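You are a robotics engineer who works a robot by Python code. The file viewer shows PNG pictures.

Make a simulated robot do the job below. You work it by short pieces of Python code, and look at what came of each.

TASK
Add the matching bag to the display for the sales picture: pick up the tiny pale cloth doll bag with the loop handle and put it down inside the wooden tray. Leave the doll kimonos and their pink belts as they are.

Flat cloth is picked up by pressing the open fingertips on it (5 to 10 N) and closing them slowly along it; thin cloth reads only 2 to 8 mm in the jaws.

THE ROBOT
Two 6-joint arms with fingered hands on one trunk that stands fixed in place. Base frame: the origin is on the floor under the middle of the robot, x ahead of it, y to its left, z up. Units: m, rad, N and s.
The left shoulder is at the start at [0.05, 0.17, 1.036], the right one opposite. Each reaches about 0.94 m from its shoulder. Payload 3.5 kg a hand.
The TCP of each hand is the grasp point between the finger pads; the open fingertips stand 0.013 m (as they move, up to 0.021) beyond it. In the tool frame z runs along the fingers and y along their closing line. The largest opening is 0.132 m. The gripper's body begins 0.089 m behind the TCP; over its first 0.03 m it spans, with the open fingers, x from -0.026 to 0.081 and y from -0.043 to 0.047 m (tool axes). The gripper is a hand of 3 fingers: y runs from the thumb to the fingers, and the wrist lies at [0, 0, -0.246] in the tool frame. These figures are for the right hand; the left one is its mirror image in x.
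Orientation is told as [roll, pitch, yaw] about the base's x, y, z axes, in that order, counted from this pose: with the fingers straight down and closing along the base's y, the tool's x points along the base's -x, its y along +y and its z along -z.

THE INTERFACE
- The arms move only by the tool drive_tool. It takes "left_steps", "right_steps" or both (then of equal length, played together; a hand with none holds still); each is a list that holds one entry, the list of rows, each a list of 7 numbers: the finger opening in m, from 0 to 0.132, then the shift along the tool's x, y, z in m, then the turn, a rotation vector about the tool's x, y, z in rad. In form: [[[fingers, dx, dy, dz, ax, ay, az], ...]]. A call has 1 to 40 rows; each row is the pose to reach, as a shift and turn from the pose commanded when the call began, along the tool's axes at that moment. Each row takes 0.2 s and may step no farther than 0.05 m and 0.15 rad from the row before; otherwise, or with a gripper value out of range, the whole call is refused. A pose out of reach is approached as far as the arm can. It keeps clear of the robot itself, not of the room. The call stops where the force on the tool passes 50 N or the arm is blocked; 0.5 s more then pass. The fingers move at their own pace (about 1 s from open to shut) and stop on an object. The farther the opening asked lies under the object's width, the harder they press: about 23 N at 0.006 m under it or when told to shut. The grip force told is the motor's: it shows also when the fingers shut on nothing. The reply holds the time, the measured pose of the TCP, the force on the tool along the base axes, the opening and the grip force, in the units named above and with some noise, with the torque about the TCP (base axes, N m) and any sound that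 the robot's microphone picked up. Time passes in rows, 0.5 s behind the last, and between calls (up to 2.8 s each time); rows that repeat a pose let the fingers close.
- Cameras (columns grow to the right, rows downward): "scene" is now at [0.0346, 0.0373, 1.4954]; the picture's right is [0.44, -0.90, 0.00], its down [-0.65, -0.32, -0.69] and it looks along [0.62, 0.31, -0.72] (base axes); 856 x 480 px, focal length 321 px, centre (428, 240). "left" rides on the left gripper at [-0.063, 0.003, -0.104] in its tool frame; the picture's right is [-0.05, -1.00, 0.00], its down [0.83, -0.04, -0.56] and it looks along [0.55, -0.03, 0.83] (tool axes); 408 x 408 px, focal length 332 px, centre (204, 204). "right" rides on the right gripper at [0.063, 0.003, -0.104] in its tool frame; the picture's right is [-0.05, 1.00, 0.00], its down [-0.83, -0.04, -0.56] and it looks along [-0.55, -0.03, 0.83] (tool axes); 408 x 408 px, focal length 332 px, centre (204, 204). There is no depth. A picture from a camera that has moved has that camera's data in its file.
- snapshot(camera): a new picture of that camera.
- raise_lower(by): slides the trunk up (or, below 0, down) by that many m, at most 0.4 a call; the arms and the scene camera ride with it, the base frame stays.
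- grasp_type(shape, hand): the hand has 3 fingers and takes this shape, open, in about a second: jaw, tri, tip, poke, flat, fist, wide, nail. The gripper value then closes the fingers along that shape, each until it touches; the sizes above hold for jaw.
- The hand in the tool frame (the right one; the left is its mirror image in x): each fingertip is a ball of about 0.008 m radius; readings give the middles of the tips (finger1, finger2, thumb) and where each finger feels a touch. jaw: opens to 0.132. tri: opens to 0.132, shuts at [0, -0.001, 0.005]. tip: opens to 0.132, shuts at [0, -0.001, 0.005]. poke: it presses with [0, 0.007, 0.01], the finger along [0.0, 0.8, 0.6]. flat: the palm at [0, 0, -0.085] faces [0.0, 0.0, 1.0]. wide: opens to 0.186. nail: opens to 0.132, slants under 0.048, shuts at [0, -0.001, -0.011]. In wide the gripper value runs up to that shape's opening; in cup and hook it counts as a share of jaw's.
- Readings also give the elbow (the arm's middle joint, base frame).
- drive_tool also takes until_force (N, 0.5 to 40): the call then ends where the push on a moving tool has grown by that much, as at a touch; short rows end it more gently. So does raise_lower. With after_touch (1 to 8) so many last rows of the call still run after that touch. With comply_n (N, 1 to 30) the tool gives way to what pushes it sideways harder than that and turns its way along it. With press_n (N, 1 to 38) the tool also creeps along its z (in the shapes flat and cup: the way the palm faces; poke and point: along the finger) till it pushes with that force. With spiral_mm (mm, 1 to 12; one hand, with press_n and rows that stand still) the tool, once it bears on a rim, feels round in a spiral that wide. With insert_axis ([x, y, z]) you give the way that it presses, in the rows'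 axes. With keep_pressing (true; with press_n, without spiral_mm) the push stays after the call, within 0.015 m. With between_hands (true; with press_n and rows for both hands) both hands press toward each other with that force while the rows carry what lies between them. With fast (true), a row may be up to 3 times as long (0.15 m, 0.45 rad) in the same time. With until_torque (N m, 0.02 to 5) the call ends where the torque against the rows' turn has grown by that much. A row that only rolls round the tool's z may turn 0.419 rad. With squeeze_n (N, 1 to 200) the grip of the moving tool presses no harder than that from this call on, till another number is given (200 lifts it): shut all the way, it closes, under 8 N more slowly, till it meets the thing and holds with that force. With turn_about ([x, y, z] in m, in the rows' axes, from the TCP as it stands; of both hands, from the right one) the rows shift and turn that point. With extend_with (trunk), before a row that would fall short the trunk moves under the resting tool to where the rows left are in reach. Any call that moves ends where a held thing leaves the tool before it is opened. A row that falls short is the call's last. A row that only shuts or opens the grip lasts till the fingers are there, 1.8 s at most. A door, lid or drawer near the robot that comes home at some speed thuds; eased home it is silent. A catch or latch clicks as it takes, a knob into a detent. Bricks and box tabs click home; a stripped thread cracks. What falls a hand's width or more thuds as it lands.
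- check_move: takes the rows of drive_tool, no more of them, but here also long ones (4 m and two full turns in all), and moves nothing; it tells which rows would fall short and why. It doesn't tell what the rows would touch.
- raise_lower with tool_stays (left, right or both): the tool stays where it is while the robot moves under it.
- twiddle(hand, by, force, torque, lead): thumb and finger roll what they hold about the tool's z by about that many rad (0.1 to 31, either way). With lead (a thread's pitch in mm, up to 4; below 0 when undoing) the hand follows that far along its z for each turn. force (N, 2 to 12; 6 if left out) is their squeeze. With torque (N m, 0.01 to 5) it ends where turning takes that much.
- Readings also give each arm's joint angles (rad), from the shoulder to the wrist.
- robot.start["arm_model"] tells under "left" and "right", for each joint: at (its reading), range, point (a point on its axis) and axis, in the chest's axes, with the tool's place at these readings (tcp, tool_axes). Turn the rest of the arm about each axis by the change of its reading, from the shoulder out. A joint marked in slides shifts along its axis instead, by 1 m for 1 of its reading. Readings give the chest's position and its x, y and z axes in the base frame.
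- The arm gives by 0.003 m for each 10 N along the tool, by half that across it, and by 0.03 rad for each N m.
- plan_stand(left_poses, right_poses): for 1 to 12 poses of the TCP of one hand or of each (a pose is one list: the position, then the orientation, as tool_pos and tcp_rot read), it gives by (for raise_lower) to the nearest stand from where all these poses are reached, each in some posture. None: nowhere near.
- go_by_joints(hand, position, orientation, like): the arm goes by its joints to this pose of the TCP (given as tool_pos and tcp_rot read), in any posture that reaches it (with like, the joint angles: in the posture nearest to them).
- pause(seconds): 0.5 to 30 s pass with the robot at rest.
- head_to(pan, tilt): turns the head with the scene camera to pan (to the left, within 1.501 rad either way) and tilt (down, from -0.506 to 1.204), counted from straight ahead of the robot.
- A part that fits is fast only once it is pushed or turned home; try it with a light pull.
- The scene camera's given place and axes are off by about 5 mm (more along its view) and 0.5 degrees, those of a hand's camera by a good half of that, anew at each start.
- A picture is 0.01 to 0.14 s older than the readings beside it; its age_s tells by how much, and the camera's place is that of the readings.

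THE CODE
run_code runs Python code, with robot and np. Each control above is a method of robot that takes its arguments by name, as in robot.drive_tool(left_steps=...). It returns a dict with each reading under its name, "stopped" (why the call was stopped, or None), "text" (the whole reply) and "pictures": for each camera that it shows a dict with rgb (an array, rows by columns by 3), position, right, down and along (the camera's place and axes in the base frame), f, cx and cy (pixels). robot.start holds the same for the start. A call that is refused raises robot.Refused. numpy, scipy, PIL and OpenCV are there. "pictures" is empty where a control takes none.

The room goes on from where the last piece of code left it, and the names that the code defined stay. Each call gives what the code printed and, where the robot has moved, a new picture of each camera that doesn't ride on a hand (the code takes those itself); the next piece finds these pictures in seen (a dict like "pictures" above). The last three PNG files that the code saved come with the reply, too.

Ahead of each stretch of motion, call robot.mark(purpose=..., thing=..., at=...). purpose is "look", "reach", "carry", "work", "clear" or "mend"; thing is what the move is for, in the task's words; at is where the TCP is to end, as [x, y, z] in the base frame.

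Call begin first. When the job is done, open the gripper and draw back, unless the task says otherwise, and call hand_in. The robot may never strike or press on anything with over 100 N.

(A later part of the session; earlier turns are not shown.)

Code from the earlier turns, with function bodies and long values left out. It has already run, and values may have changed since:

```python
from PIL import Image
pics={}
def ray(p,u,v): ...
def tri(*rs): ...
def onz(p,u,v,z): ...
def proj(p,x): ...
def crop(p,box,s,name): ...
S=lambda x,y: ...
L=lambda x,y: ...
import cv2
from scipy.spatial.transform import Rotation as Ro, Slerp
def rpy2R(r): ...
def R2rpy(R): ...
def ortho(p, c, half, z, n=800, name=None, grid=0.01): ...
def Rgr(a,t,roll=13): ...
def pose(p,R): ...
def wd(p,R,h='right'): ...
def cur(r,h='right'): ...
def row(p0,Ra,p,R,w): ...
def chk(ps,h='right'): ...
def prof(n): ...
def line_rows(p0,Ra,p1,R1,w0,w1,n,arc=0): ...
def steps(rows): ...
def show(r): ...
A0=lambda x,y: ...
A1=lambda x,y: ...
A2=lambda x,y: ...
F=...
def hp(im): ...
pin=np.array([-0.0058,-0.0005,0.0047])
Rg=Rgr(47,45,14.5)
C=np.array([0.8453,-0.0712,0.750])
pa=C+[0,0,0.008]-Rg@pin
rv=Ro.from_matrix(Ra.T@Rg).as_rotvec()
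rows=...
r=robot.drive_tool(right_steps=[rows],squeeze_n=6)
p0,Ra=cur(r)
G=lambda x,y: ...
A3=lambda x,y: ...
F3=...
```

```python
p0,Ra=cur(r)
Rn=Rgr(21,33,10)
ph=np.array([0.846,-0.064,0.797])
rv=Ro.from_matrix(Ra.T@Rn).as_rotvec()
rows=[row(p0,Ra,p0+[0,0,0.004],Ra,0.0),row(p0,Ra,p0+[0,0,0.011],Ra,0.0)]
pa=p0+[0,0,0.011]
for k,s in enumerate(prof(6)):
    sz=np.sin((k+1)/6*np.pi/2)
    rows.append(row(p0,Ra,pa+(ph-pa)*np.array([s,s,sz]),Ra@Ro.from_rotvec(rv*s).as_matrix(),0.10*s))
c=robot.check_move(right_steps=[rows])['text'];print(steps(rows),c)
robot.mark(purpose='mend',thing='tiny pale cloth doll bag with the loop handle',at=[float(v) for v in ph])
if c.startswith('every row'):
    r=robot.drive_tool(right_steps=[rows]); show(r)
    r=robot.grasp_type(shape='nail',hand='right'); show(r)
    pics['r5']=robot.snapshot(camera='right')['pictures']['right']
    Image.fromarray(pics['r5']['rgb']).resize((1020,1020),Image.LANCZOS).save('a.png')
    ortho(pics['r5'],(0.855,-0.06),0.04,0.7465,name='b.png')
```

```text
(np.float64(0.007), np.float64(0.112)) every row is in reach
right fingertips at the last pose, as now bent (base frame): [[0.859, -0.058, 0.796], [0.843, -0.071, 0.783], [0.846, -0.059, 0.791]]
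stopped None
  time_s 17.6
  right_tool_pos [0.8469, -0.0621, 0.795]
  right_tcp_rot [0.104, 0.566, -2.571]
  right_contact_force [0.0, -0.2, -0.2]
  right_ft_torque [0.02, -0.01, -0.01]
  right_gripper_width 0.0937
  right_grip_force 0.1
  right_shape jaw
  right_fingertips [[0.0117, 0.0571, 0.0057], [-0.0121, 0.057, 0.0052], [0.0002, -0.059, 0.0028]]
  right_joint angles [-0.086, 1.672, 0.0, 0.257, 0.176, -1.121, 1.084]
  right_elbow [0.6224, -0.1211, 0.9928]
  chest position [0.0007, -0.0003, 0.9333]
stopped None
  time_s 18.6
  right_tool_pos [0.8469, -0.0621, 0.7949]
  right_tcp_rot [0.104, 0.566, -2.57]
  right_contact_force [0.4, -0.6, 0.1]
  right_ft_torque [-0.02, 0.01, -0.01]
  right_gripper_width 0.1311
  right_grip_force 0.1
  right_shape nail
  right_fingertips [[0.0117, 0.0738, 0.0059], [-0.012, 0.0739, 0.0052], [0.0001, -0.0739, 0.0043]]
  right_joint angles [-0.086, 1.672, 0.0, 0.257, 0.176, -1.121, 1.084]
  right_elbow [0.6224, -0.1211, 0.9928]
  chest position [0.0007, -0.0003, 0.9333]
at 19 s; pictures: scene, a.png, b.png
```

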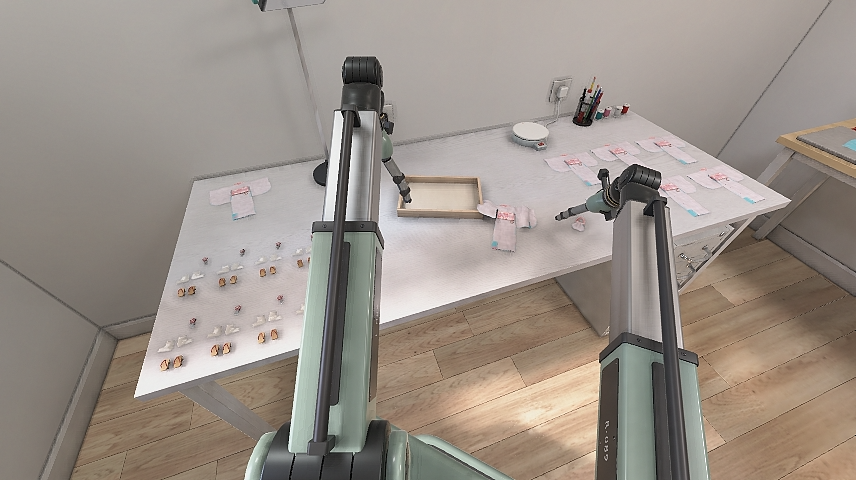

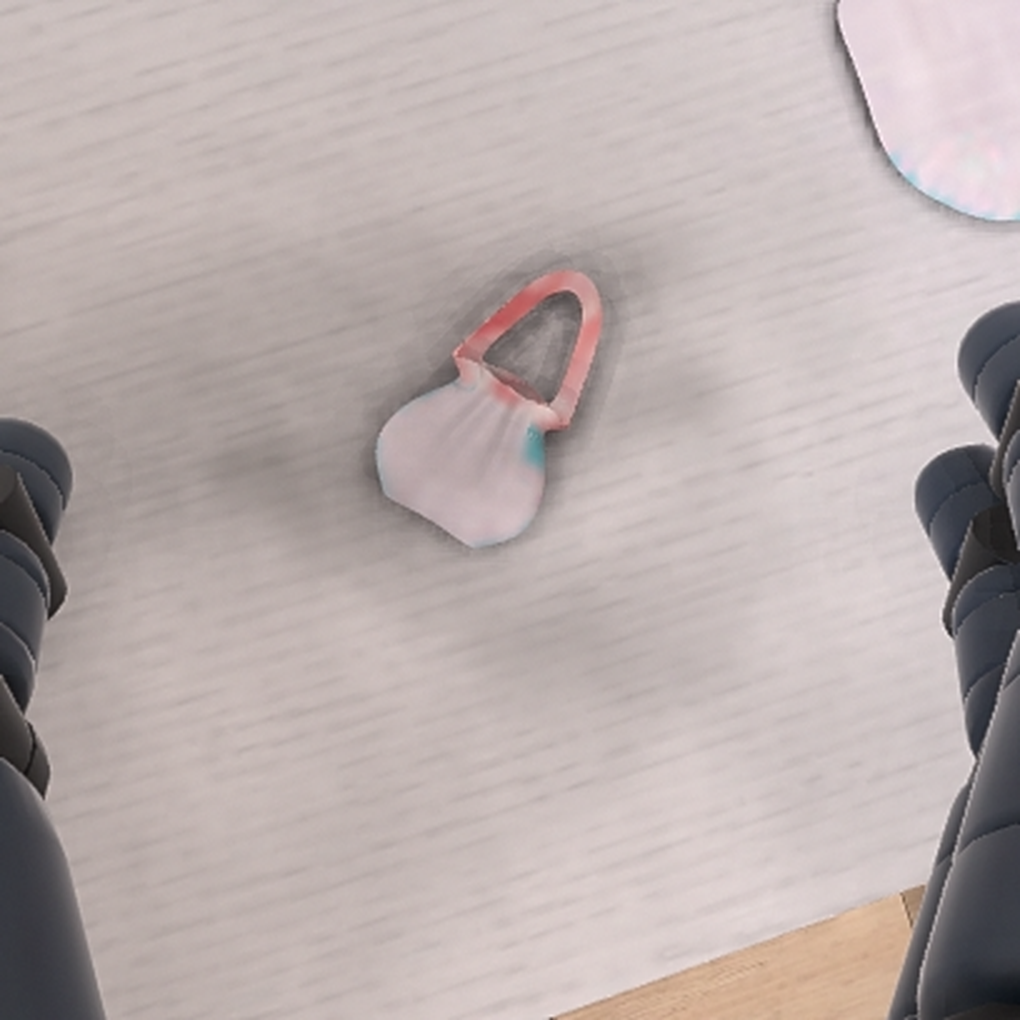

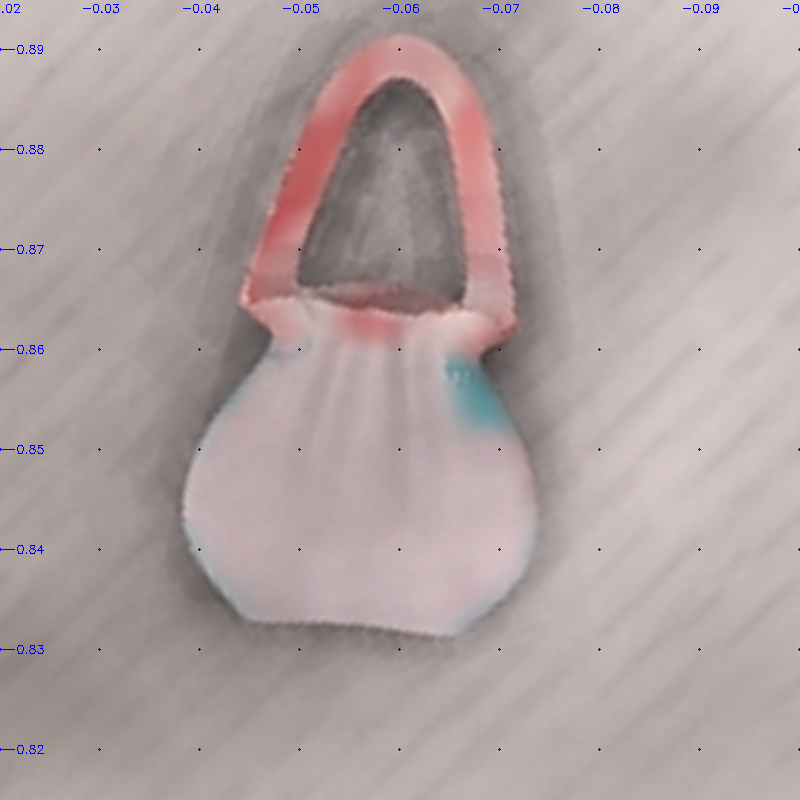

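```python
p0,Ra=cur(r)
Rn=Rgr(-4,30,16)
C=np.array([0.8442,-0.0561,0.7395])
edge=np.array([-0.0105,0,0.008])
ph=C+[0,0,0.017]-Rn@edge
rows=line_rows(p0,Ra,ph,Rn,0.131,0.046,6)
rows.append(list(rows[-1]))
c=robot.check_move(right_steps=[rows+[row(p0,Ra,ph-[0,0,0.025],Rn,0.046)]])['text'];print(ph,steps(rows),c)
robot.mark(purpose='mend',thing='tiny pale cloth doll bag with the loop handle',at=[float(v) for v in ph])
if c.startswith('every row'):
    r=robot.drive_tool(right_steps=[rows]); show(r)
    p0,Ra=cur(r)
    for t in r['right_fingertips']: print((p0+Ra@np.array(t)).round(4))
    pics['r6']=robot.snapshot(camera='right')['pictures']['right']
    Image.fromarray(pics['r6']['rgb']).resize((1020,1020),Image.LANCZOS).save('a.png')
```

```text
[ 0.84913135 -0.05354357  0.76847483] (np.float64(0.0056), np.float64(0.072)) every row is in reach
right fingertips at the last pose, as now bent (base frame): [[0.874, -0.125, 0.755], [0.853, -0.129, 0.743], [0.838, 0.018, 0.729]]
stopped None
  time_s 20.6
  right_tool_pos [0.849, -0.0549, 0.7667]
  right_tcp_rot [0.165, 0.497, -2.89]
  right_contact_force [-0.4, 0.3, 0.8]
  right_ft_torque [0.01, 0.03, 0.01]
  right_gripper_width 0.0499
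  right_grip_force 1.6
  right_shape nail
  right_fingertips [[0.0121, 0.0295, -0.0114], [-0.0127, 0.0306, -0.0105], [0.0002, -0.0345, -0.0058]]
  right_joint angles [-0.183, 1.641, 0.0, 0.271, -0.143, -1.136, 1.569]
  right_elbow [0.6302, -0.0625, 0.9756]
  chest position [0.0007, -0.0002, 0.9333]
[ 0.8586 -0.0805  0.7866]
[ 0.8382 -0.0871  0.7742]
[ 0.8404 -0.021   0.7668]
at 21 s; pictures: scene, a.png
```

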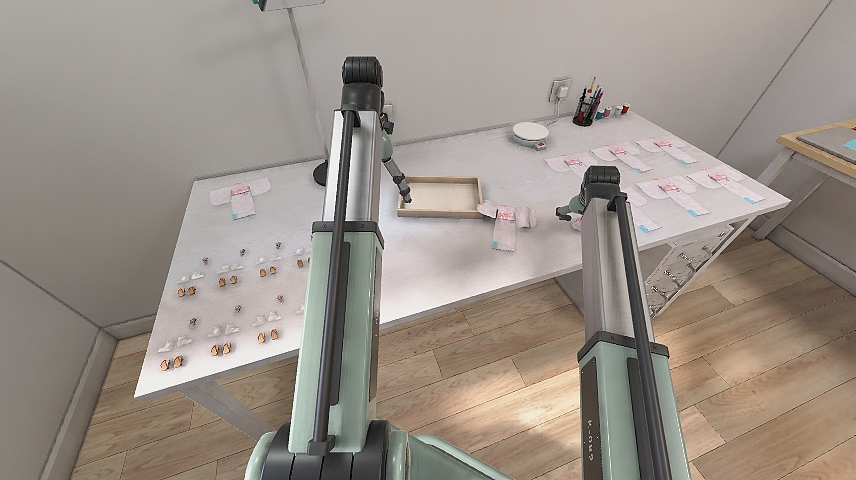

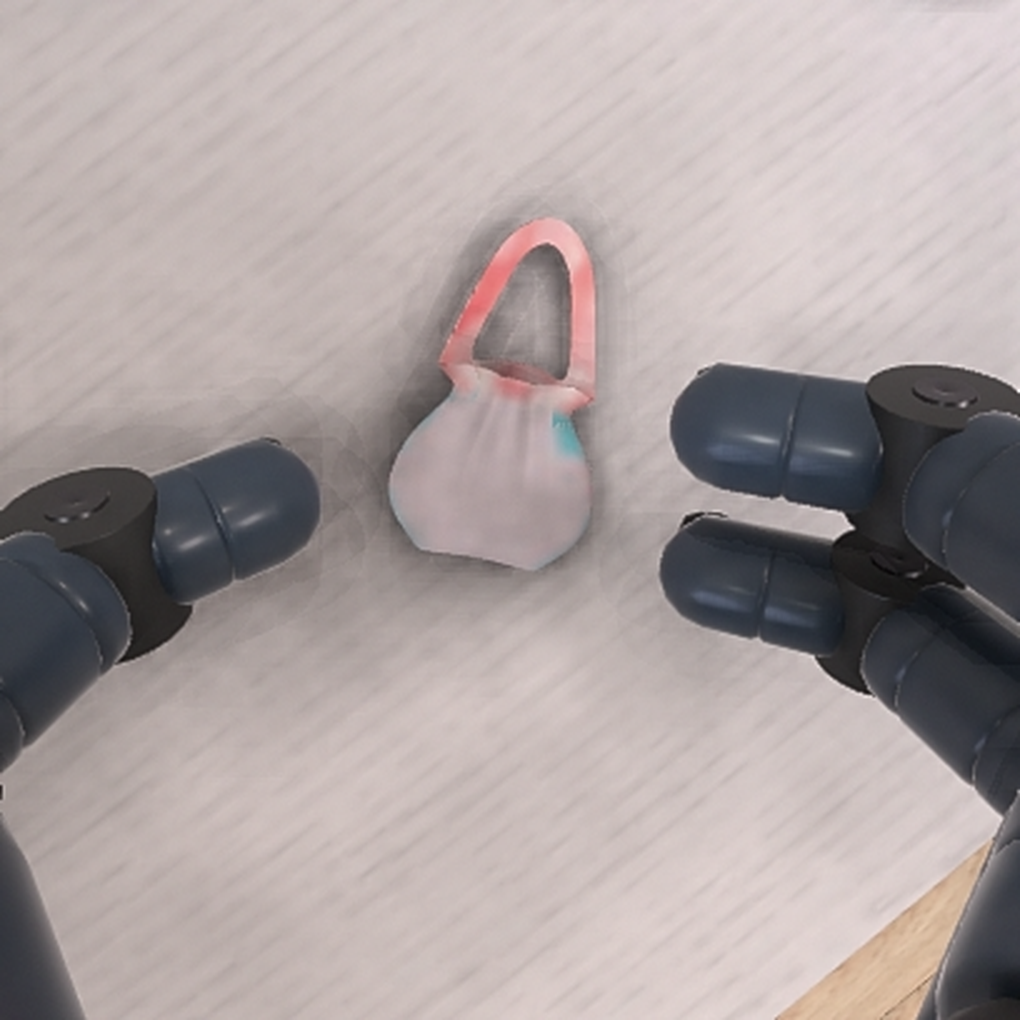

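```python
r6=robot.snapshot(camera='right'); show(r6)
pics['r6']=r6['pictures']['right']
Image.fromarray(pics['r6']['rgb']).resize((1020,1020),Image.LANCZOS).save('a.png')
ortho(pics['r6'],(0.855,-0.056),0.04,0.7465,name='b.png')
if 'right_tool_pos' in r6:
    p0,Ra=cur(r6)
    for t in r6['right_fingertips']: print((p0+Ra@np.array(t)).round(4))
```

```text
stopped None
at 21 s; pictures: a.png, b.png
```

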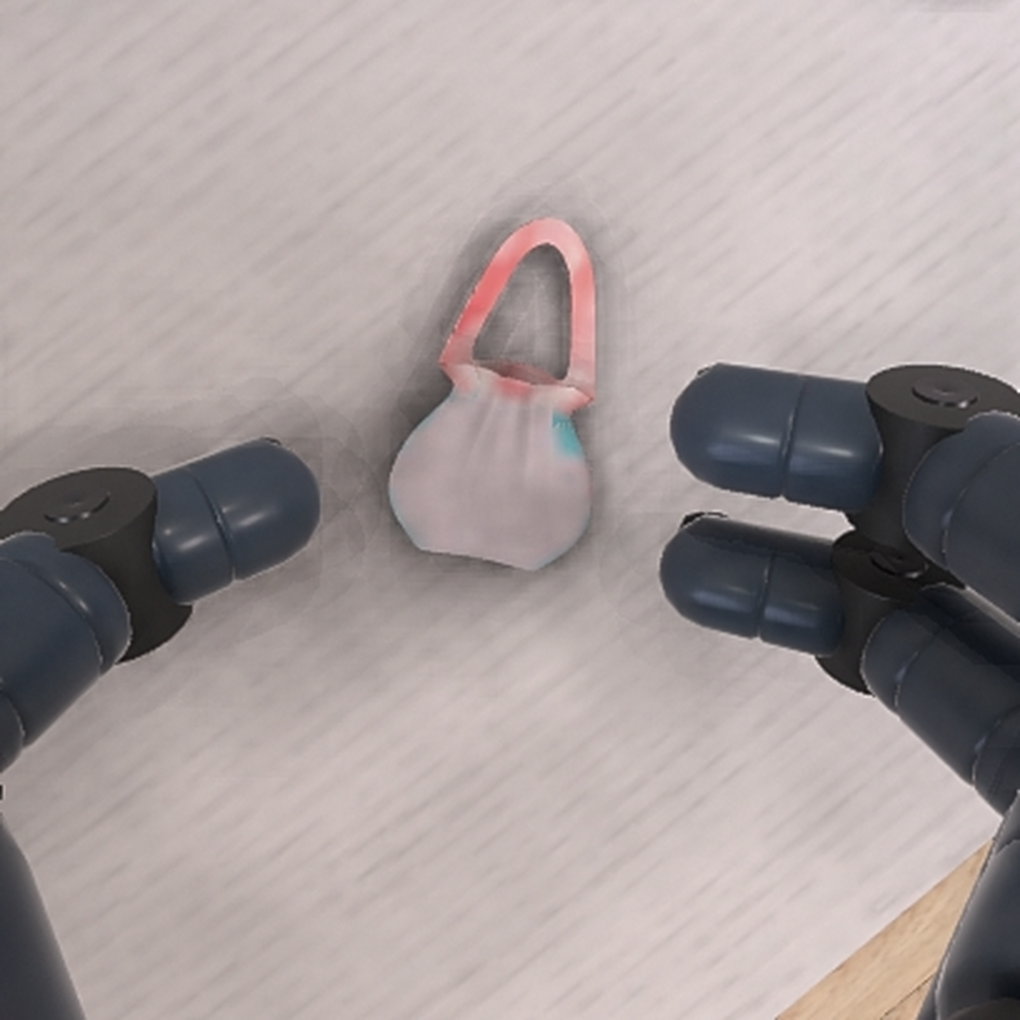

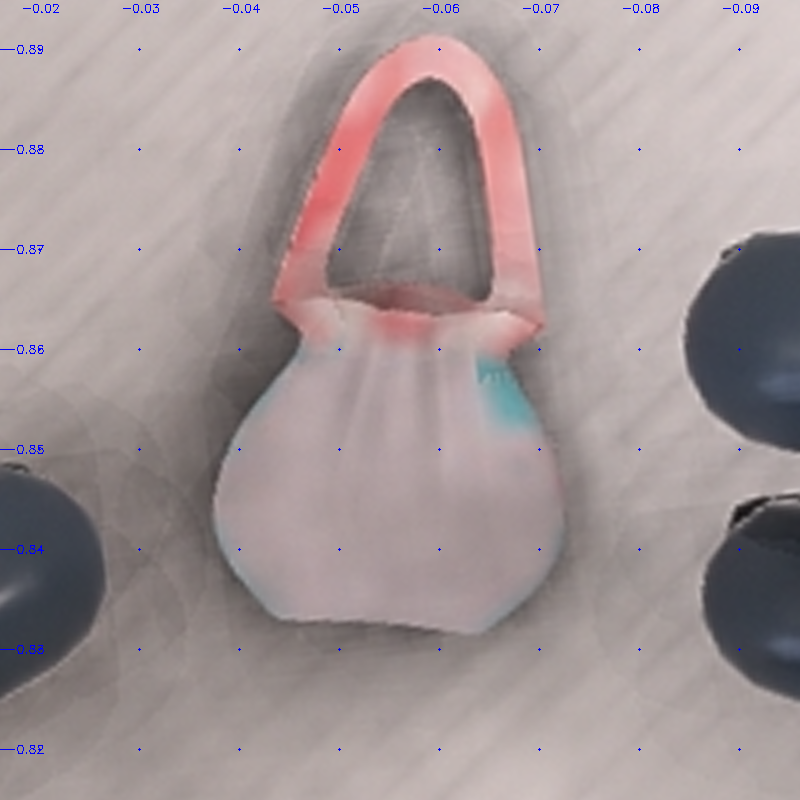

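```python
def overlay(p,r,name,tips=None):
    p0,Ra=cur(r)
    im=np.array(Image.fromarray(p['rgb']).resize((1224,1224),Image.BICUBIC))
    for t in (tips or r['right_fingertips']):
        x=p0+Ra@np.array(t); u=proj(p,x)*3; d=(x-p['position'])@p['along']
        cv2.circle(im,(int(u[0]),int(u[1])),int(3*332.4*0.008/d),(0,255,0),1)
    Image.fromarray(im).save(name)
overlay(pics['r6'],r,'a.png')
print(r6.keys(), r6['text'])
```

```text
dict_keys(['stopped', 'text', 'taken', 'pictures']) taken
at 21 s; pictures: a.png
```

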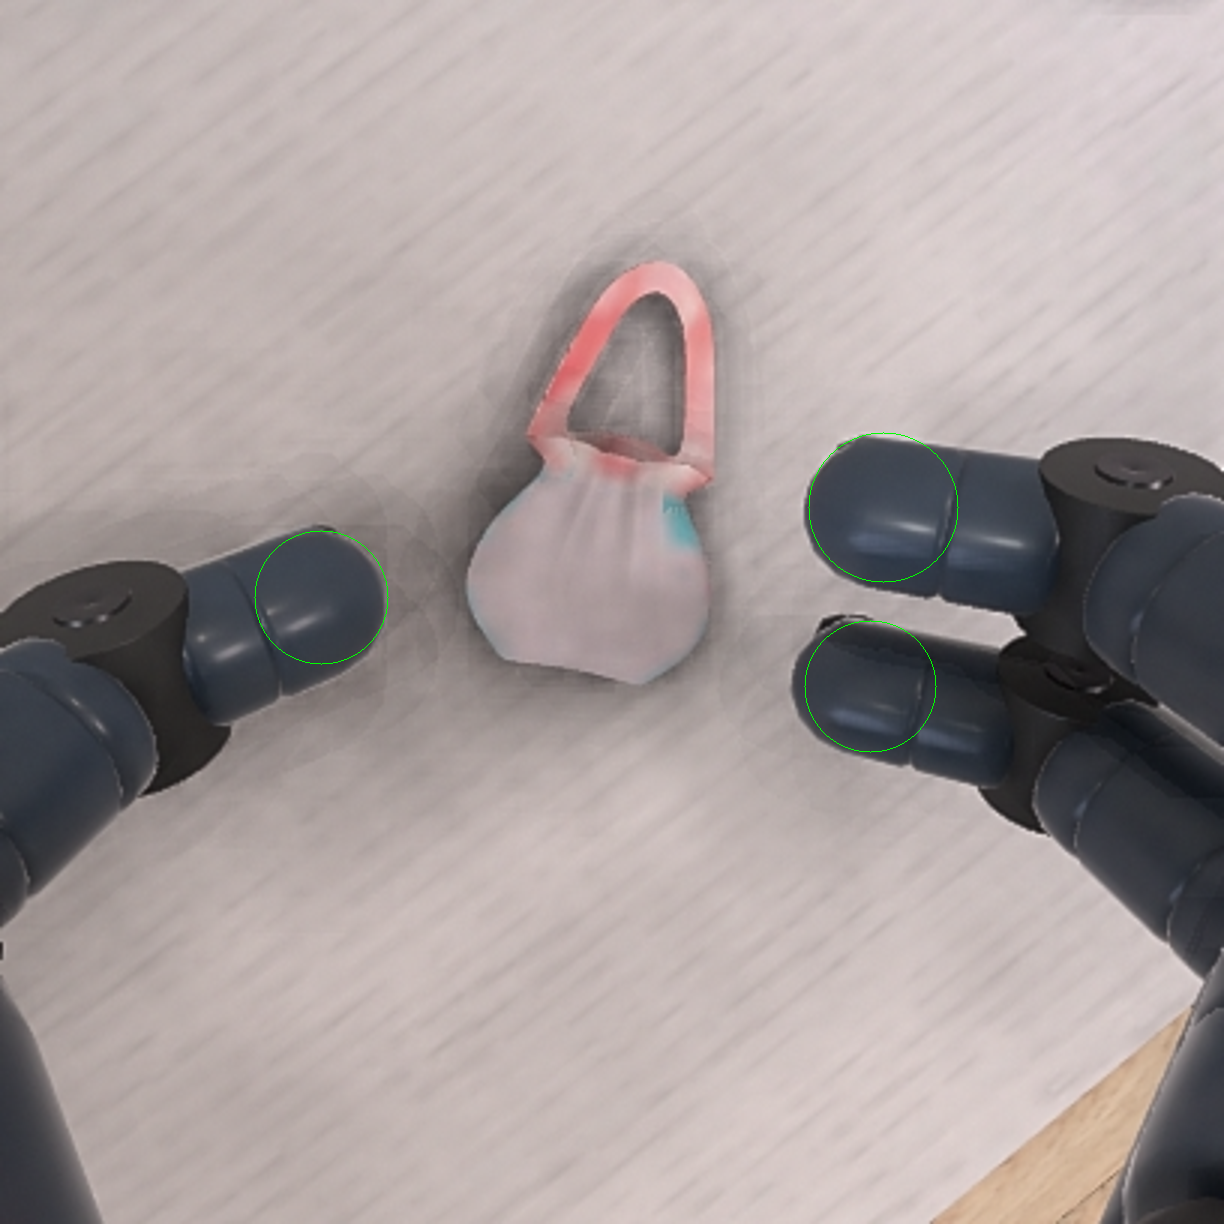

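```python
p0,Ra=cur(r)
pinn=np.array([-0.006,-0.0005,-0.011])
Rn=Rgr(-4,31,13)
C=np.array([0.8437,-0.0553,0.750])
pa=C+[0,0,0.006]-Rn@pinn
rv=Ro.from_matrix(Ra.T@Rn).as_rotvec()
rows=[]
for k in range(1,5):
    s=k/4; sx=np.sin(min(1,s*1.25)*np.pi/2)
    rows.append(row(p0,Ra,p0+(pa-p0)*np.array([sx,sx,s]),Ra@Ro.from_rotvec(rv*sx).as_matrix(),0.042))
for k in range(1,10):
    rows.append(row(p0,Ra,pa-[0,0,0.0012*k],Rn,0.042))
c=robot.check_move(right_steps=[rows])['text'];print(pa,wd(pa+[0,0,0.1],Rn),steps(rows),c)
robot.mark(purpose='mend',thing='tiny pale cloth doll bag with the loop handle',at=[float(v) for v in C-Rn@pinn])
def tips(r):
    p0,Ra=cur(r)
    for t in r['right_fingertips']: print('tip',(p0+Ra@np.array(t)).round(4))
    for t in r.get('right_touch',[]): print('touch',None if t is None else (p0+Ra@np.array(t)).round(4))
if c.startswith('every row'):
    r=robot.drive_tool(right_steps=[rows],until_force=3); show(r); tips(r)
    pics['r7']=robot.snapshot(camera='right')['pictures']['right']
    overlay(pics['r7'],r,'a.png')
```

```text
[ 0.85450694 -0.05519107  0.74964011] (np.float64(0.689), np.float64(0.69)) (np.float64(0.005), np.float64(0.028)) every row is in reach
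right fingertips at the last pose, as now bent (base frame): [[0.862, -0.082, 0.759], [0.842, -0.086, 0.747], [0.847, -0.021, 0.741]]
stopped stopped in row 13 (right hand): the force on the tool changed by as much as was asked; the commanded pose now lies on the row's line, as far along as the tool got
  time_s 23.9
  right_tool_pos [0.854, -0.0552, 0.7436]
  right_tcp_rot [0.13, 0.532, -2.945]
  right_contact_force [0.1, -0.2, 0.8]
  right_ft_torque [-0.01, 0.03, -0.03]
  right_gripper_width 0.0414
  right_grip_force 0.1
  right_shape nail
  right_fingertips [[0.0121, 0.0287, -0.0108], [-0.0113, 0.0291, -0.0107], [0.0005, -0.0296, -0.0112]]
  right_joint angles [-0.18, 1.6, 0.0, 0.267, -0.141, -1.072, 1.625]
  right_elbow [0.6273, -0.0662, 0.9496]
  chest position [0.0007, -0.0002, 0.9333]
tip [ 0.8623 -0.0811  0.7622]
tip [ 0.8427 -0.0855  0.7503]
tip [ 0.8448 -0.0256  0.7501]
at 24 s; pictures: scene, a.png
```

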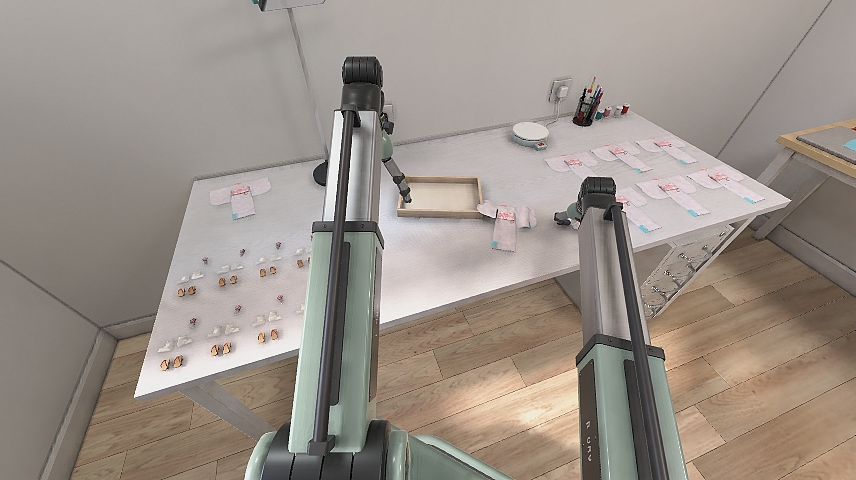

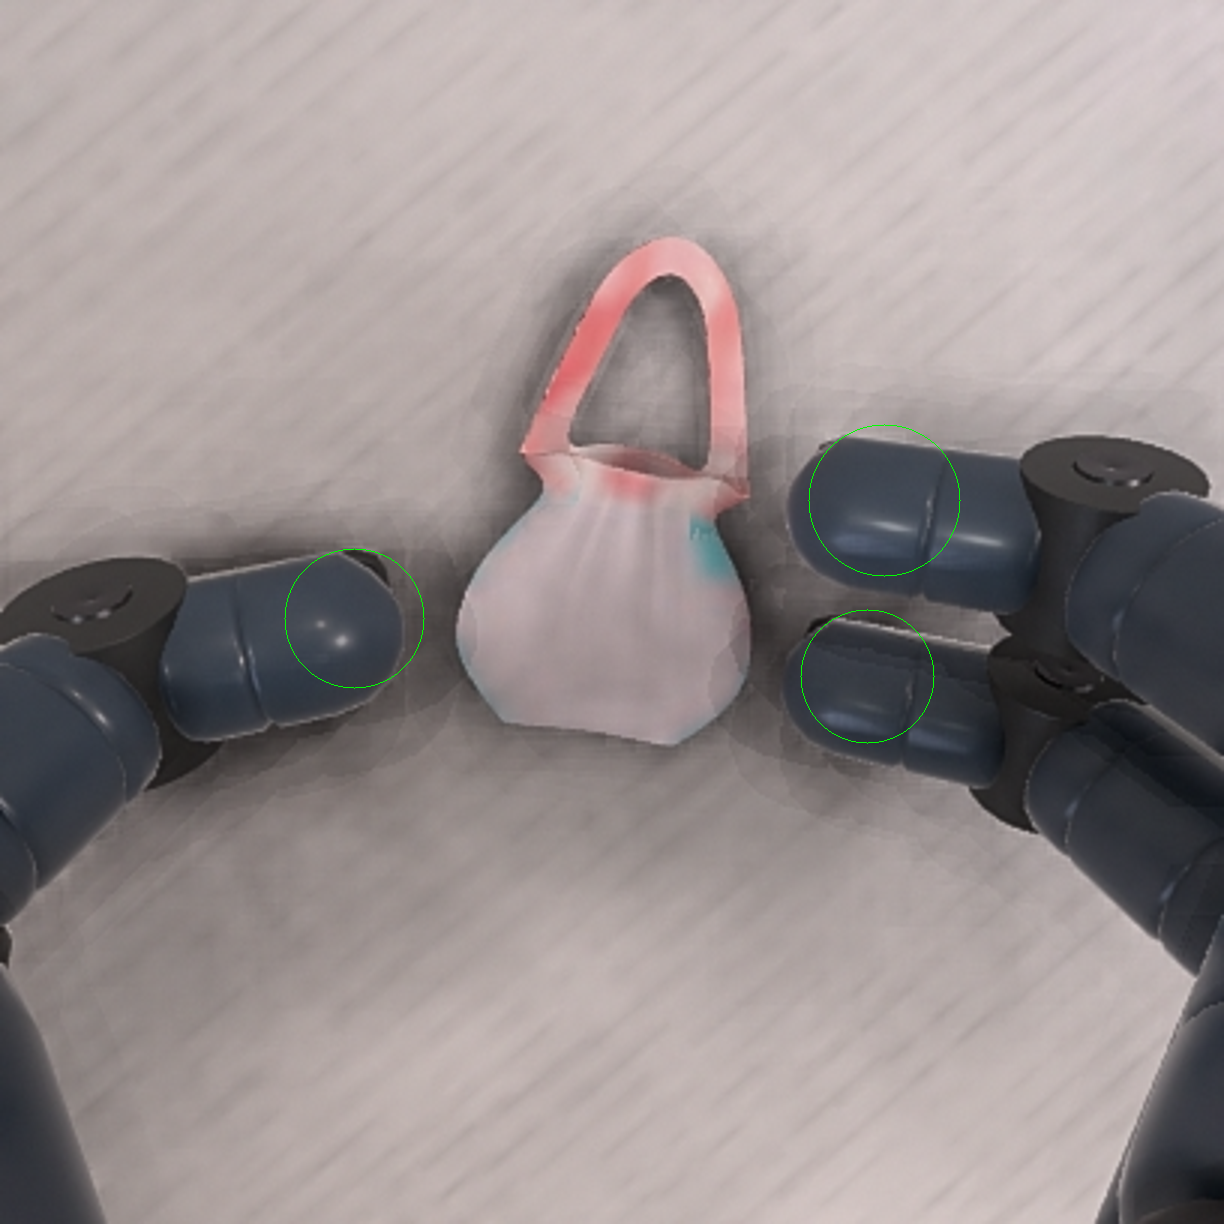

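```python
p0,Ra=cur(r)
c0=p0+Ra@pinn
Rn2=Ra@Ro.from_euler('z',-np.radians(2)).as_matrix()
p1=c0+np.array([0.0018,-0.001,0.0])-Rn2@pinn
d=np.array([0,0,-0.0011])
rows=[row(p0,Ra,p1,Rn2,0.042),row(p0,Ra,p1+d,Rn2,0.042)]
for w in (0.038,0.034,0.031,0.028,0.025,0.021,0.021,0.021): rows.append(row(p0,Ra,p1+d,Rn2,w))
robot.mark(purpose='mend',thing='tiny pale cloth doll bag with the loop handle',at=[float(v) for v in p1+d])
r=robot.drive_tool(right_steps=[rows],squeeze_n=6); show(r); tips(r)
pics['r8']=robot.snapshot(camera='right')['pictures']['right']
overlay(pics['r8'],r,'a.png')
```

```text
stopped stopped in row 7 (right hand): the held thing left the tool; the commanded pose is now the measured one
  time_s 26.5
  right_tool_pos [0.8544, -0.057, 0.7416]
  right_tcp_rot [0.153, 0.525, -2.909]
  right_contact_force [0.9, 0.6, 1.2]
  right_mean force [-0.22, -0.2, 2.22]
  right_ft_torque [0.0, 0.02, -0.02]
  right_gripper_width 0.0271
  right_grip_force 5.6
  right_shape nail
  right_fingertips [[0.0118, 0.02, -0.0119], [-0.012, 0.0218, -0.0113], [-0.0003, -0.02, -0.0132]]
  right_touch [None, [-0.0157, 0.016, -0.0043], None]
  right_joint angles [-0.178, 1.599, 0.0, 0.269, -0.143, -1.072, 1.592]
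  right_elbow [0.6313, -0.0659, 0.9492]
  chest position [0.0006, -0.0002, 0.9333]
tip [ 0.8613 -0.0738  0.7603]
tip [ 0.8418 -0.0804  0.7481]
tip [ 0.8443 -0.037   0.7501]
touch None
touch [ 0.8414 -0.0757  0.7395]
touch None
at 26 s; pictures: scene, a.png
```

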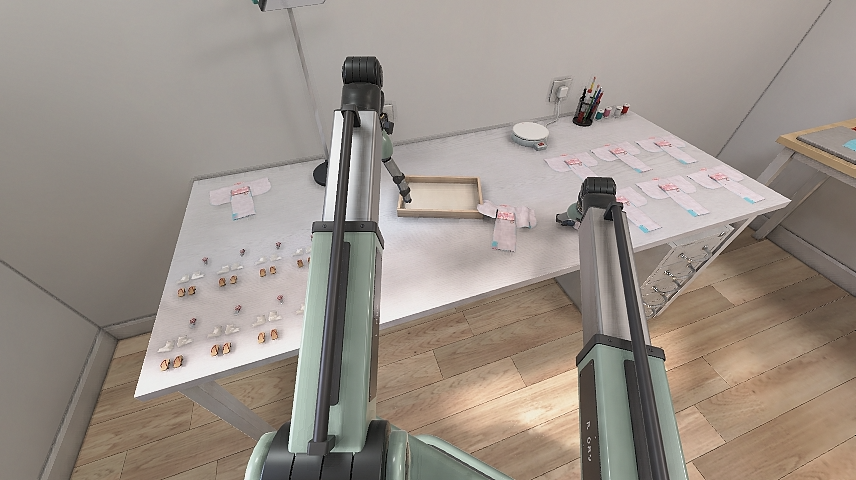

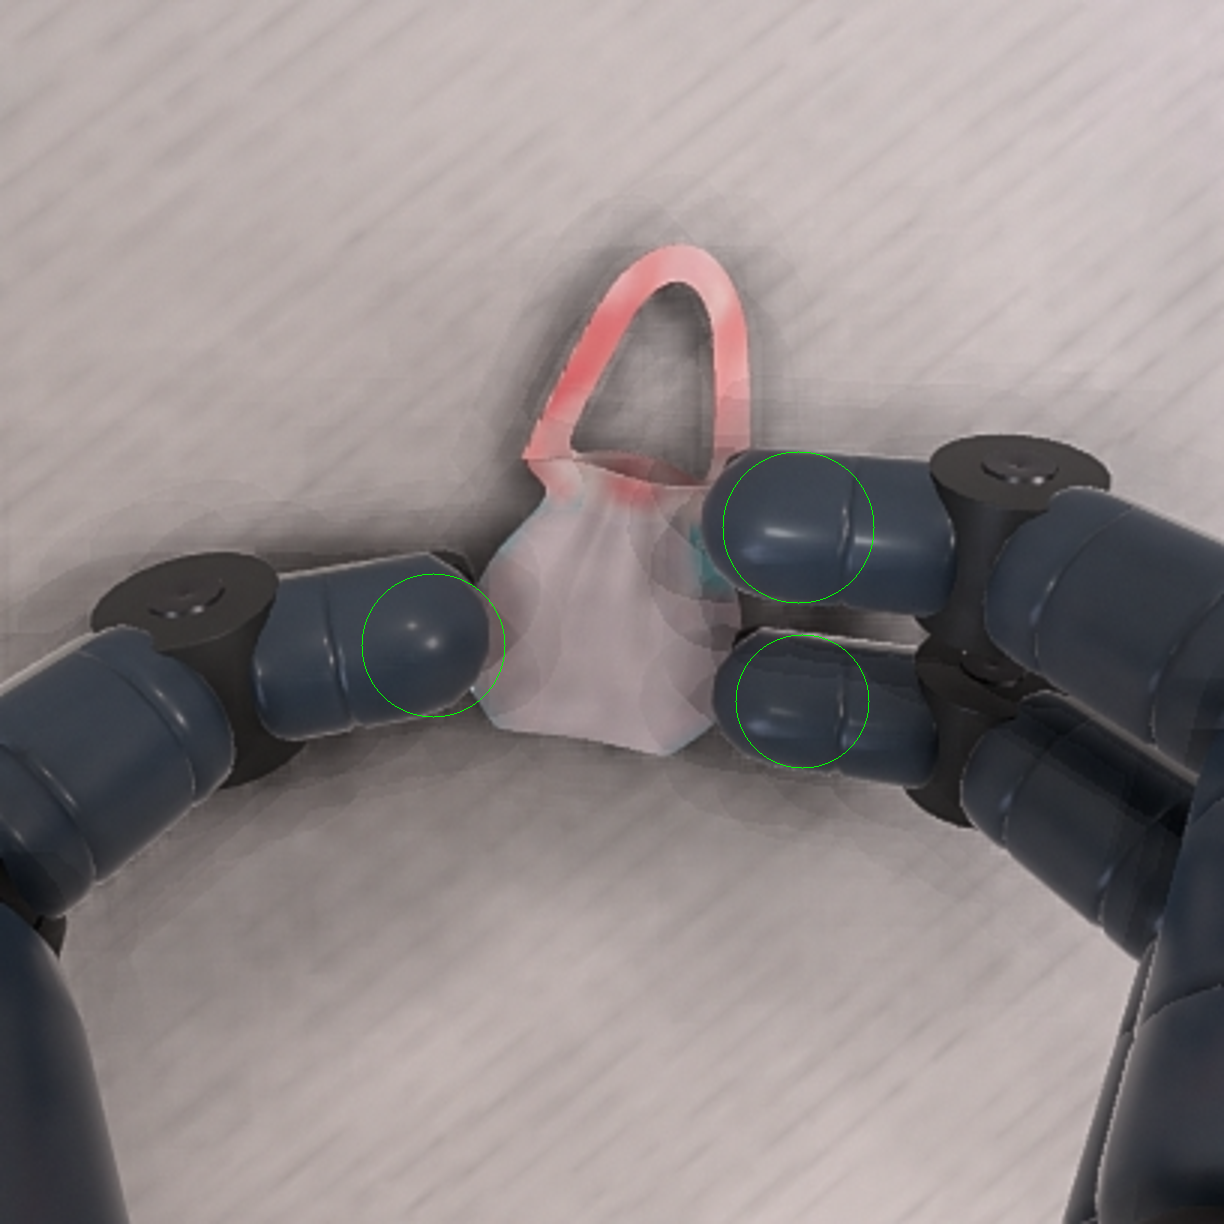

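```python
pics['r8b']=robot.snapshot(camera='right')['pictures']['right']
crop(pics['r8b'],(125,140,290,265),9,'a.png')
a=np.concatenate([ortho(pics[k],(0.853,-0.056),0.03,0.7445,n=700) for k in ('r7','r8b')],1)
Image.fromarray(a).save('b.png')
print(r['text'])
```

```text
time_s: 26.5
left_tool_pos: [0.531, 0.409, 0.9417]
left_tcp_rot: [-0.001, 0.001, 0.002]
left_contact_force: [0.6, -0.4, -1.1]
left_mean force: [0.01, -0.09, -0.07]
left_ft_torque: [0.02, 0.02, 0.02]
left_gripper_width: 0.1318
left_grip_force: 0.1
left_shape: jaw
left_fingertips: [[-0.0118, 0.0739, 0.0054], [0.0119, 0.0741, 0.0056], [-0.0001, -0.0754, 0.0042]]
left_joint angles: [0.461, 2.014, 0.0, 0.175, 0.0, -2.014, 1.112]
left_elbow: [0.4485, 0.3688, 1.1484]
right_tool_pos: [0.8544, -0.057, 0.7416]
right_tcp_rot: [0.153, 0.525, -2.909]
right_contact_force: [0.9, 0.6, 1.2]
right_mean force: [-0.22, -0.2, 2.22]
right_ft_torque: [0.0, 0.02, -0.02]
right_gripper_width: 0.0271
right_grip_force: 5.6
right_shape: nail
right_fingertips: [[0.0118, 0.02, -0.0119], [-0.012, 0.0218, -0.0113], [-0.0003, -0.02, -0.0132]]
right_touch: [-, [-0.0157, 0.016, -0.0043], -]
right_joint angles: [-0.178, 1.599, 0.0, 0.269, -0.143, -1.072, 1.592]
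right_elbow: [0.6313, -0.0659, 0.9492]
right joints allow a turn about the tool's z of: [1.396, -4.538]
trunk travel left (down, up): [-0.419, 0.291]
chest position: [0.0006, -0.0002, 0.9333]
chest axes: [[1.0, 0.0, -0.0003], [0.0, 1.0, -0.0004], [0.0003, 0.0004, 1.0]]
head pan, tilt: [0.459, 0.805]
stopped in row 7 (right hand): the held thing left the tool; the commanded pose is now the measured one
at 26 s; pictures: a.png, b.png
```

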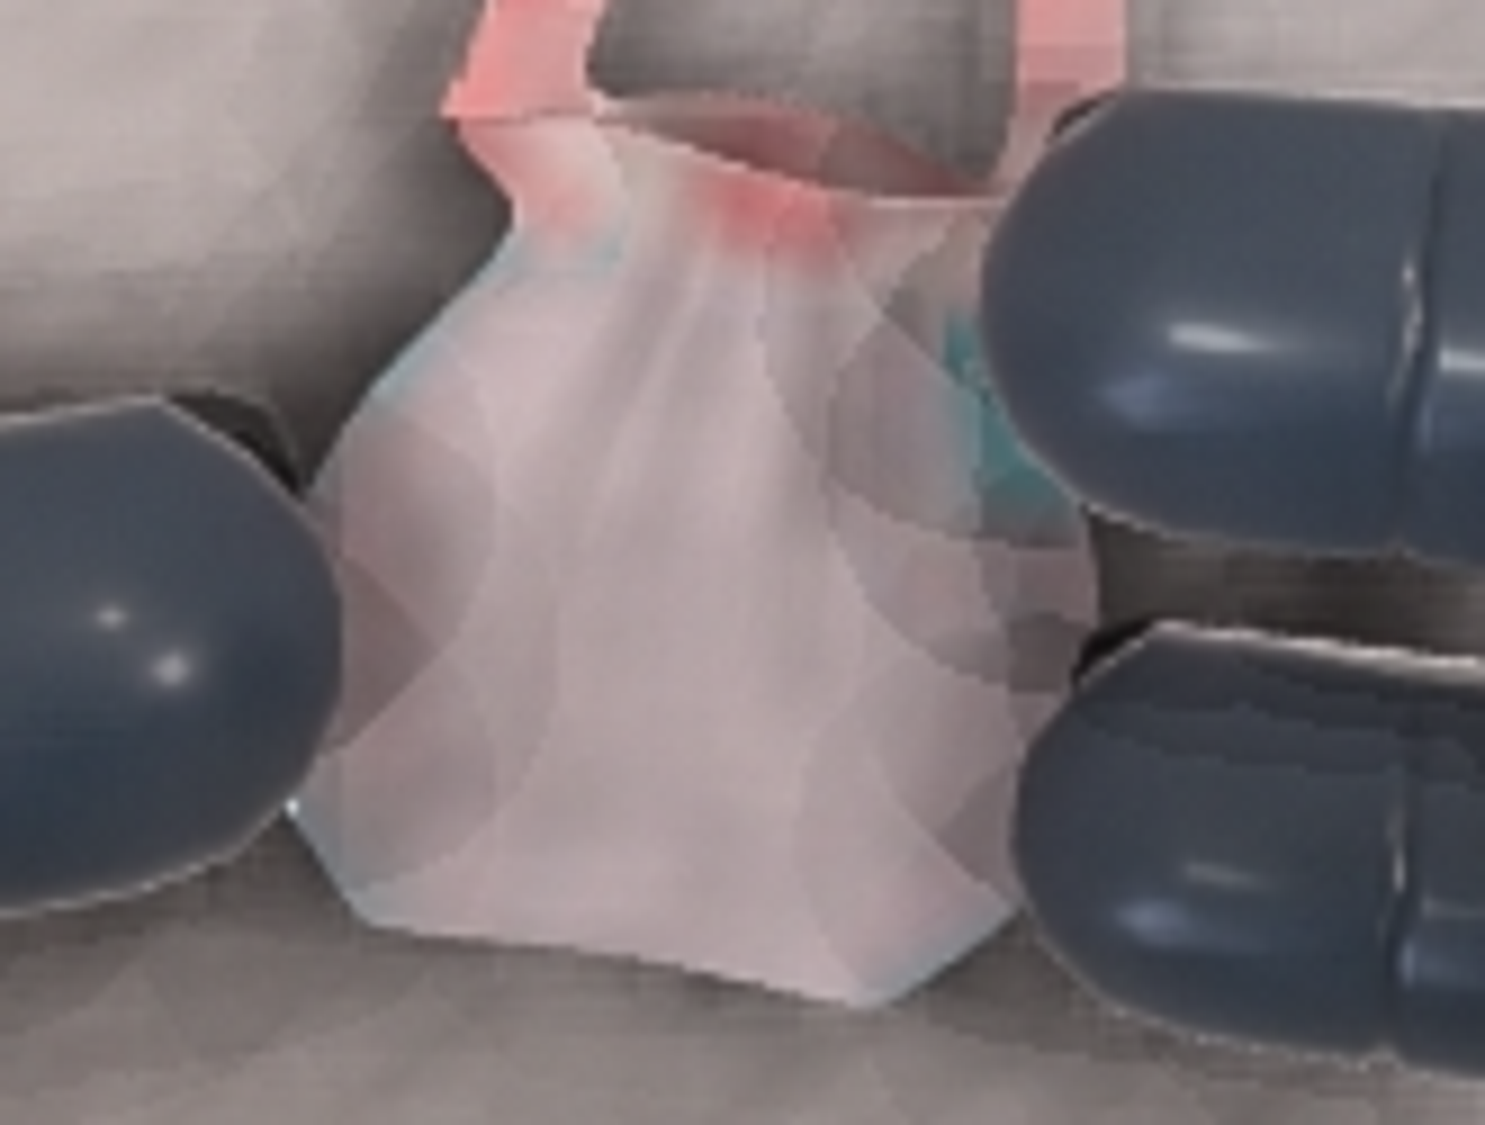

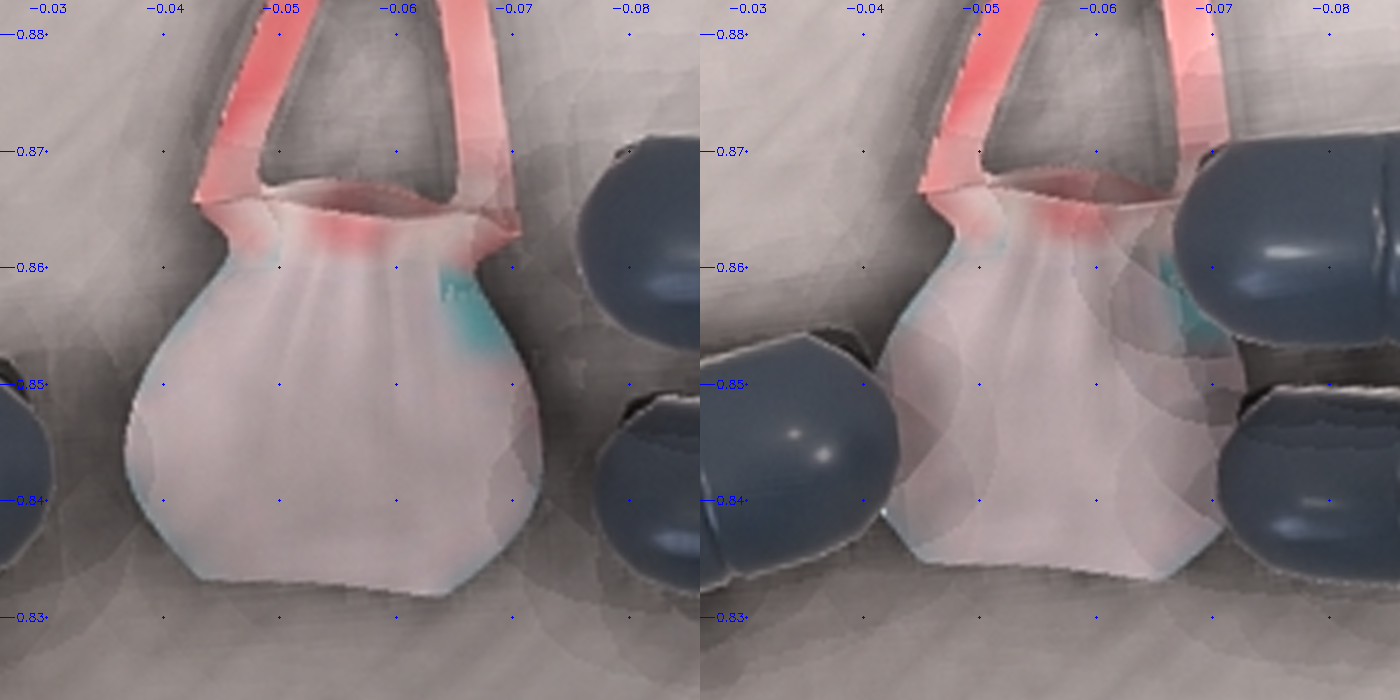

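```python
p0,Ra=cur(r)
pm=np.array([-0.006,0.0005,-0.012])
c0=p0+Ra@pm
rows=[]
for w,dr in ((0.022,1),(0.017,3),(0.012,5.5),(0.007,8),(0.0,9),(0.0,9),(0.0,9)):
    R=Ra@Ro.from_euler('z',-np.radians(dr)).as_matrix()
    rows.append(row(p0,Ra,c0+[0.0005,0,-0.0006]-R@pm,R,w))
robot.mark(purpose='mend',thing='tiny pale cloth doll bag with the loop handle',at=[float(v) for v in p0])
r=robot.drive_tool(right_steps=[rows],squeeze_n=7); show(r); tips(r)
pics['r9']=robot.snapshot(camera='right')['pictures']['right']
overlay(pics['r9'],r,'a.png')
```

```text
stopped None
  time_s 28.5
  right_tool_pos [0.8543, -0.0567, 0.7411]
  right_tcp_rot [0.244, 0.497, -2.733]
  right_contact_force [0.3, -1.2, 2.8]
  right_mean force [0.12, -0.32, 2.56]
  right_ft_torque [-0.03, 0.04, 0.02]
  right_gripper_width 0.0108
  right_grip_force 6.8
  right_shape nail
  right_fingertips [[0.012, 0.0111, -0.0117], [-0.0114, 0.0131, -0.0112], [-0.0006, -0.0118, -0.0142]]
  right_touch [None, [-0.0162, 0.0077, -0.0053], None]
  right_joint angles [-0.18, 1.599, 0.0, 0.269, -0.15, -1.07, 1.44]
  right_elbow [0.6305, -0.0638, 0.9488]
  chest position [0.0005, -0.0003, 0.9333]
tip [ 0.861  -0.0625  0.7592]
tip [ 0.8429 -0.0725  0.748 ]
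tip [ 0.8431 -0.0453  0.7504]
touch None
touch [ 0.8406 -0.0694  0.7395]
touch None
at 29 s; pictures: scene, a.png
```

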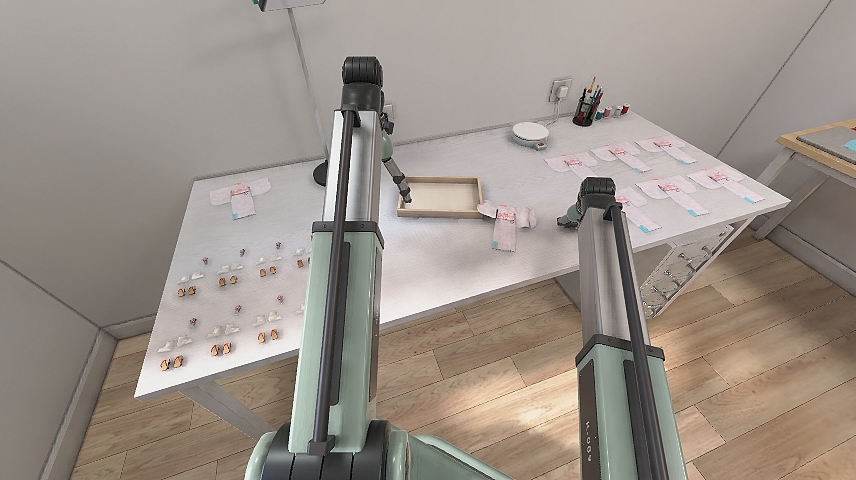

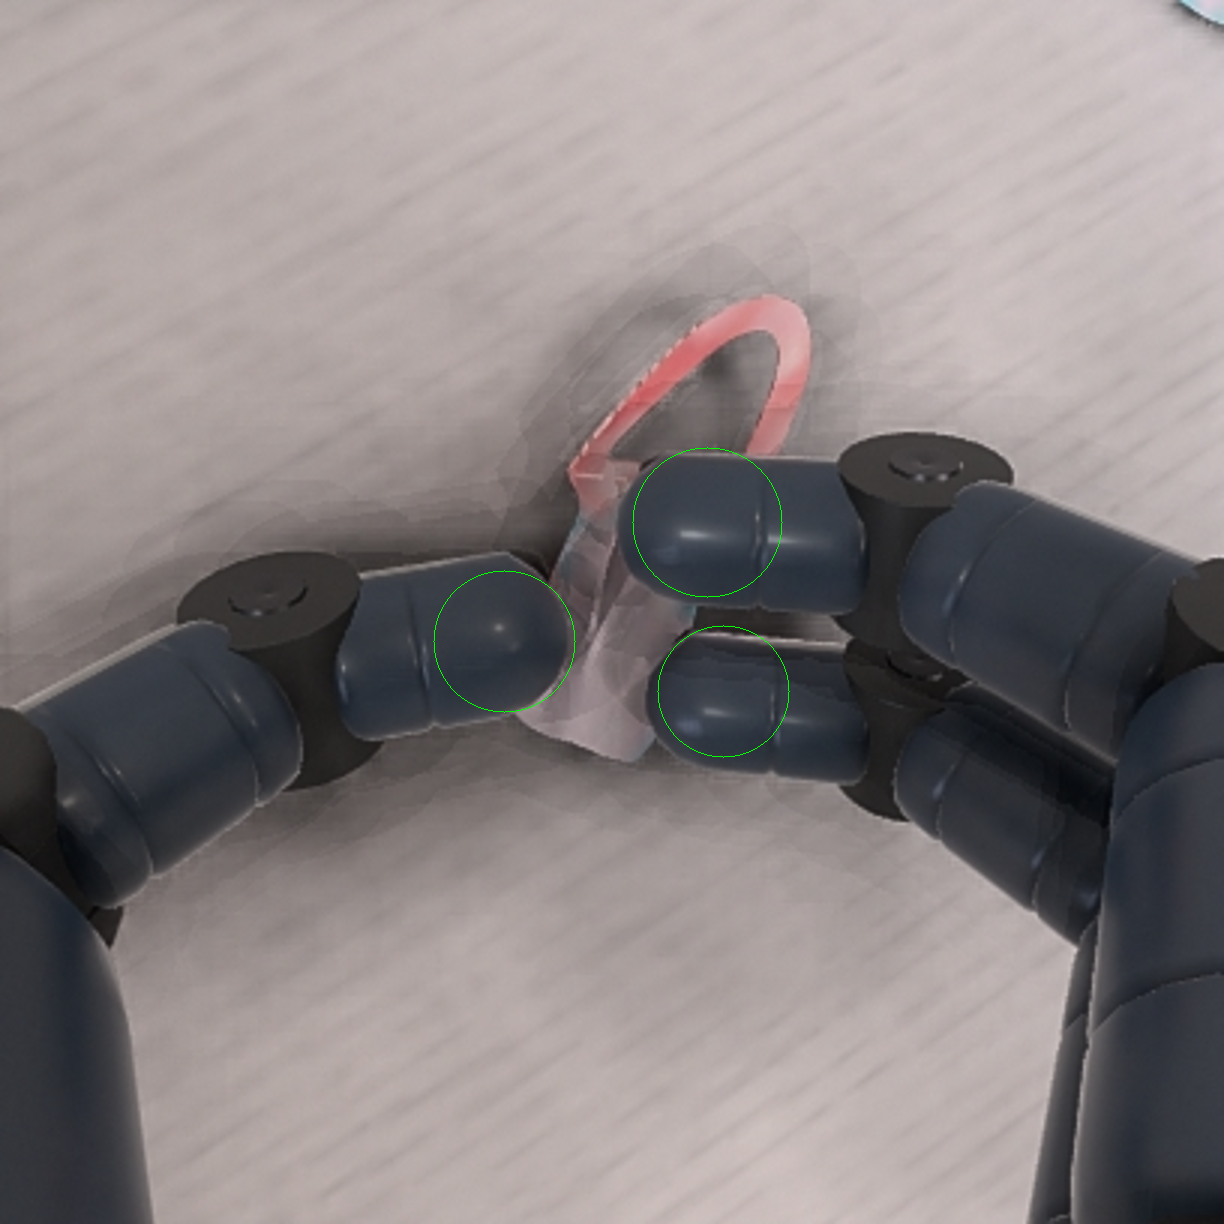

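```python
p0,Ra=cur(r)
rows=[row(p0,Ra,p0+[0,0,z],Ra,0.0) for z in (0.0005,0.0015,0.004,0.009,0.016,0.024,0.032,0.040,0.047,0.052)]
robot.mark(purpose='carry',thing='tiny pale cloth doll bag with the loop handle',at=[float(v) for v in p0+[0,0,0.052]])
r=robot.drive_tool(right_steps=[rows]); show(r); tips(r)
pics['r10']=robot.snapshot(camera='right')['pictures']['right']
overlay(pics['r10'],r,'a.png')
```

```text
stopped None
  time_s 31.1
  right_tool_pos [0.8554, -0.0565, 0.7925]
  right_tcp_rot [0.242, 0.497, -2.735]
  right_contact_force [-1.0, -0.1, 0.1]
  right_ft_torque [-0.02, -0.02, -0.03]
  right_gripper_width 0.002
  right_grip_force 3.3
  right_shape nail
  right_fingertips [[0.0119, 0.0077, -0.0108], [-0.0126, 0.0091, -0.0104], [-0.0005, -0.008, -0.0129]]
  right_joint angles [-0.18, 1.67, 0.0, 0.272, -0.141, -1.14, 1.429]
  right_elbow [0.6305, -0.0654, 0.9937]
  chest position [0.0007, -0.0002, 0.9333]
tip [ 0.8615 -0.0592  0.809 ]
tip [ 0.8424 -0.069   0.7973]
tip [ 0.8461 -0.0487  0.8016]
at 31 s; pictures: scene, a.png
```

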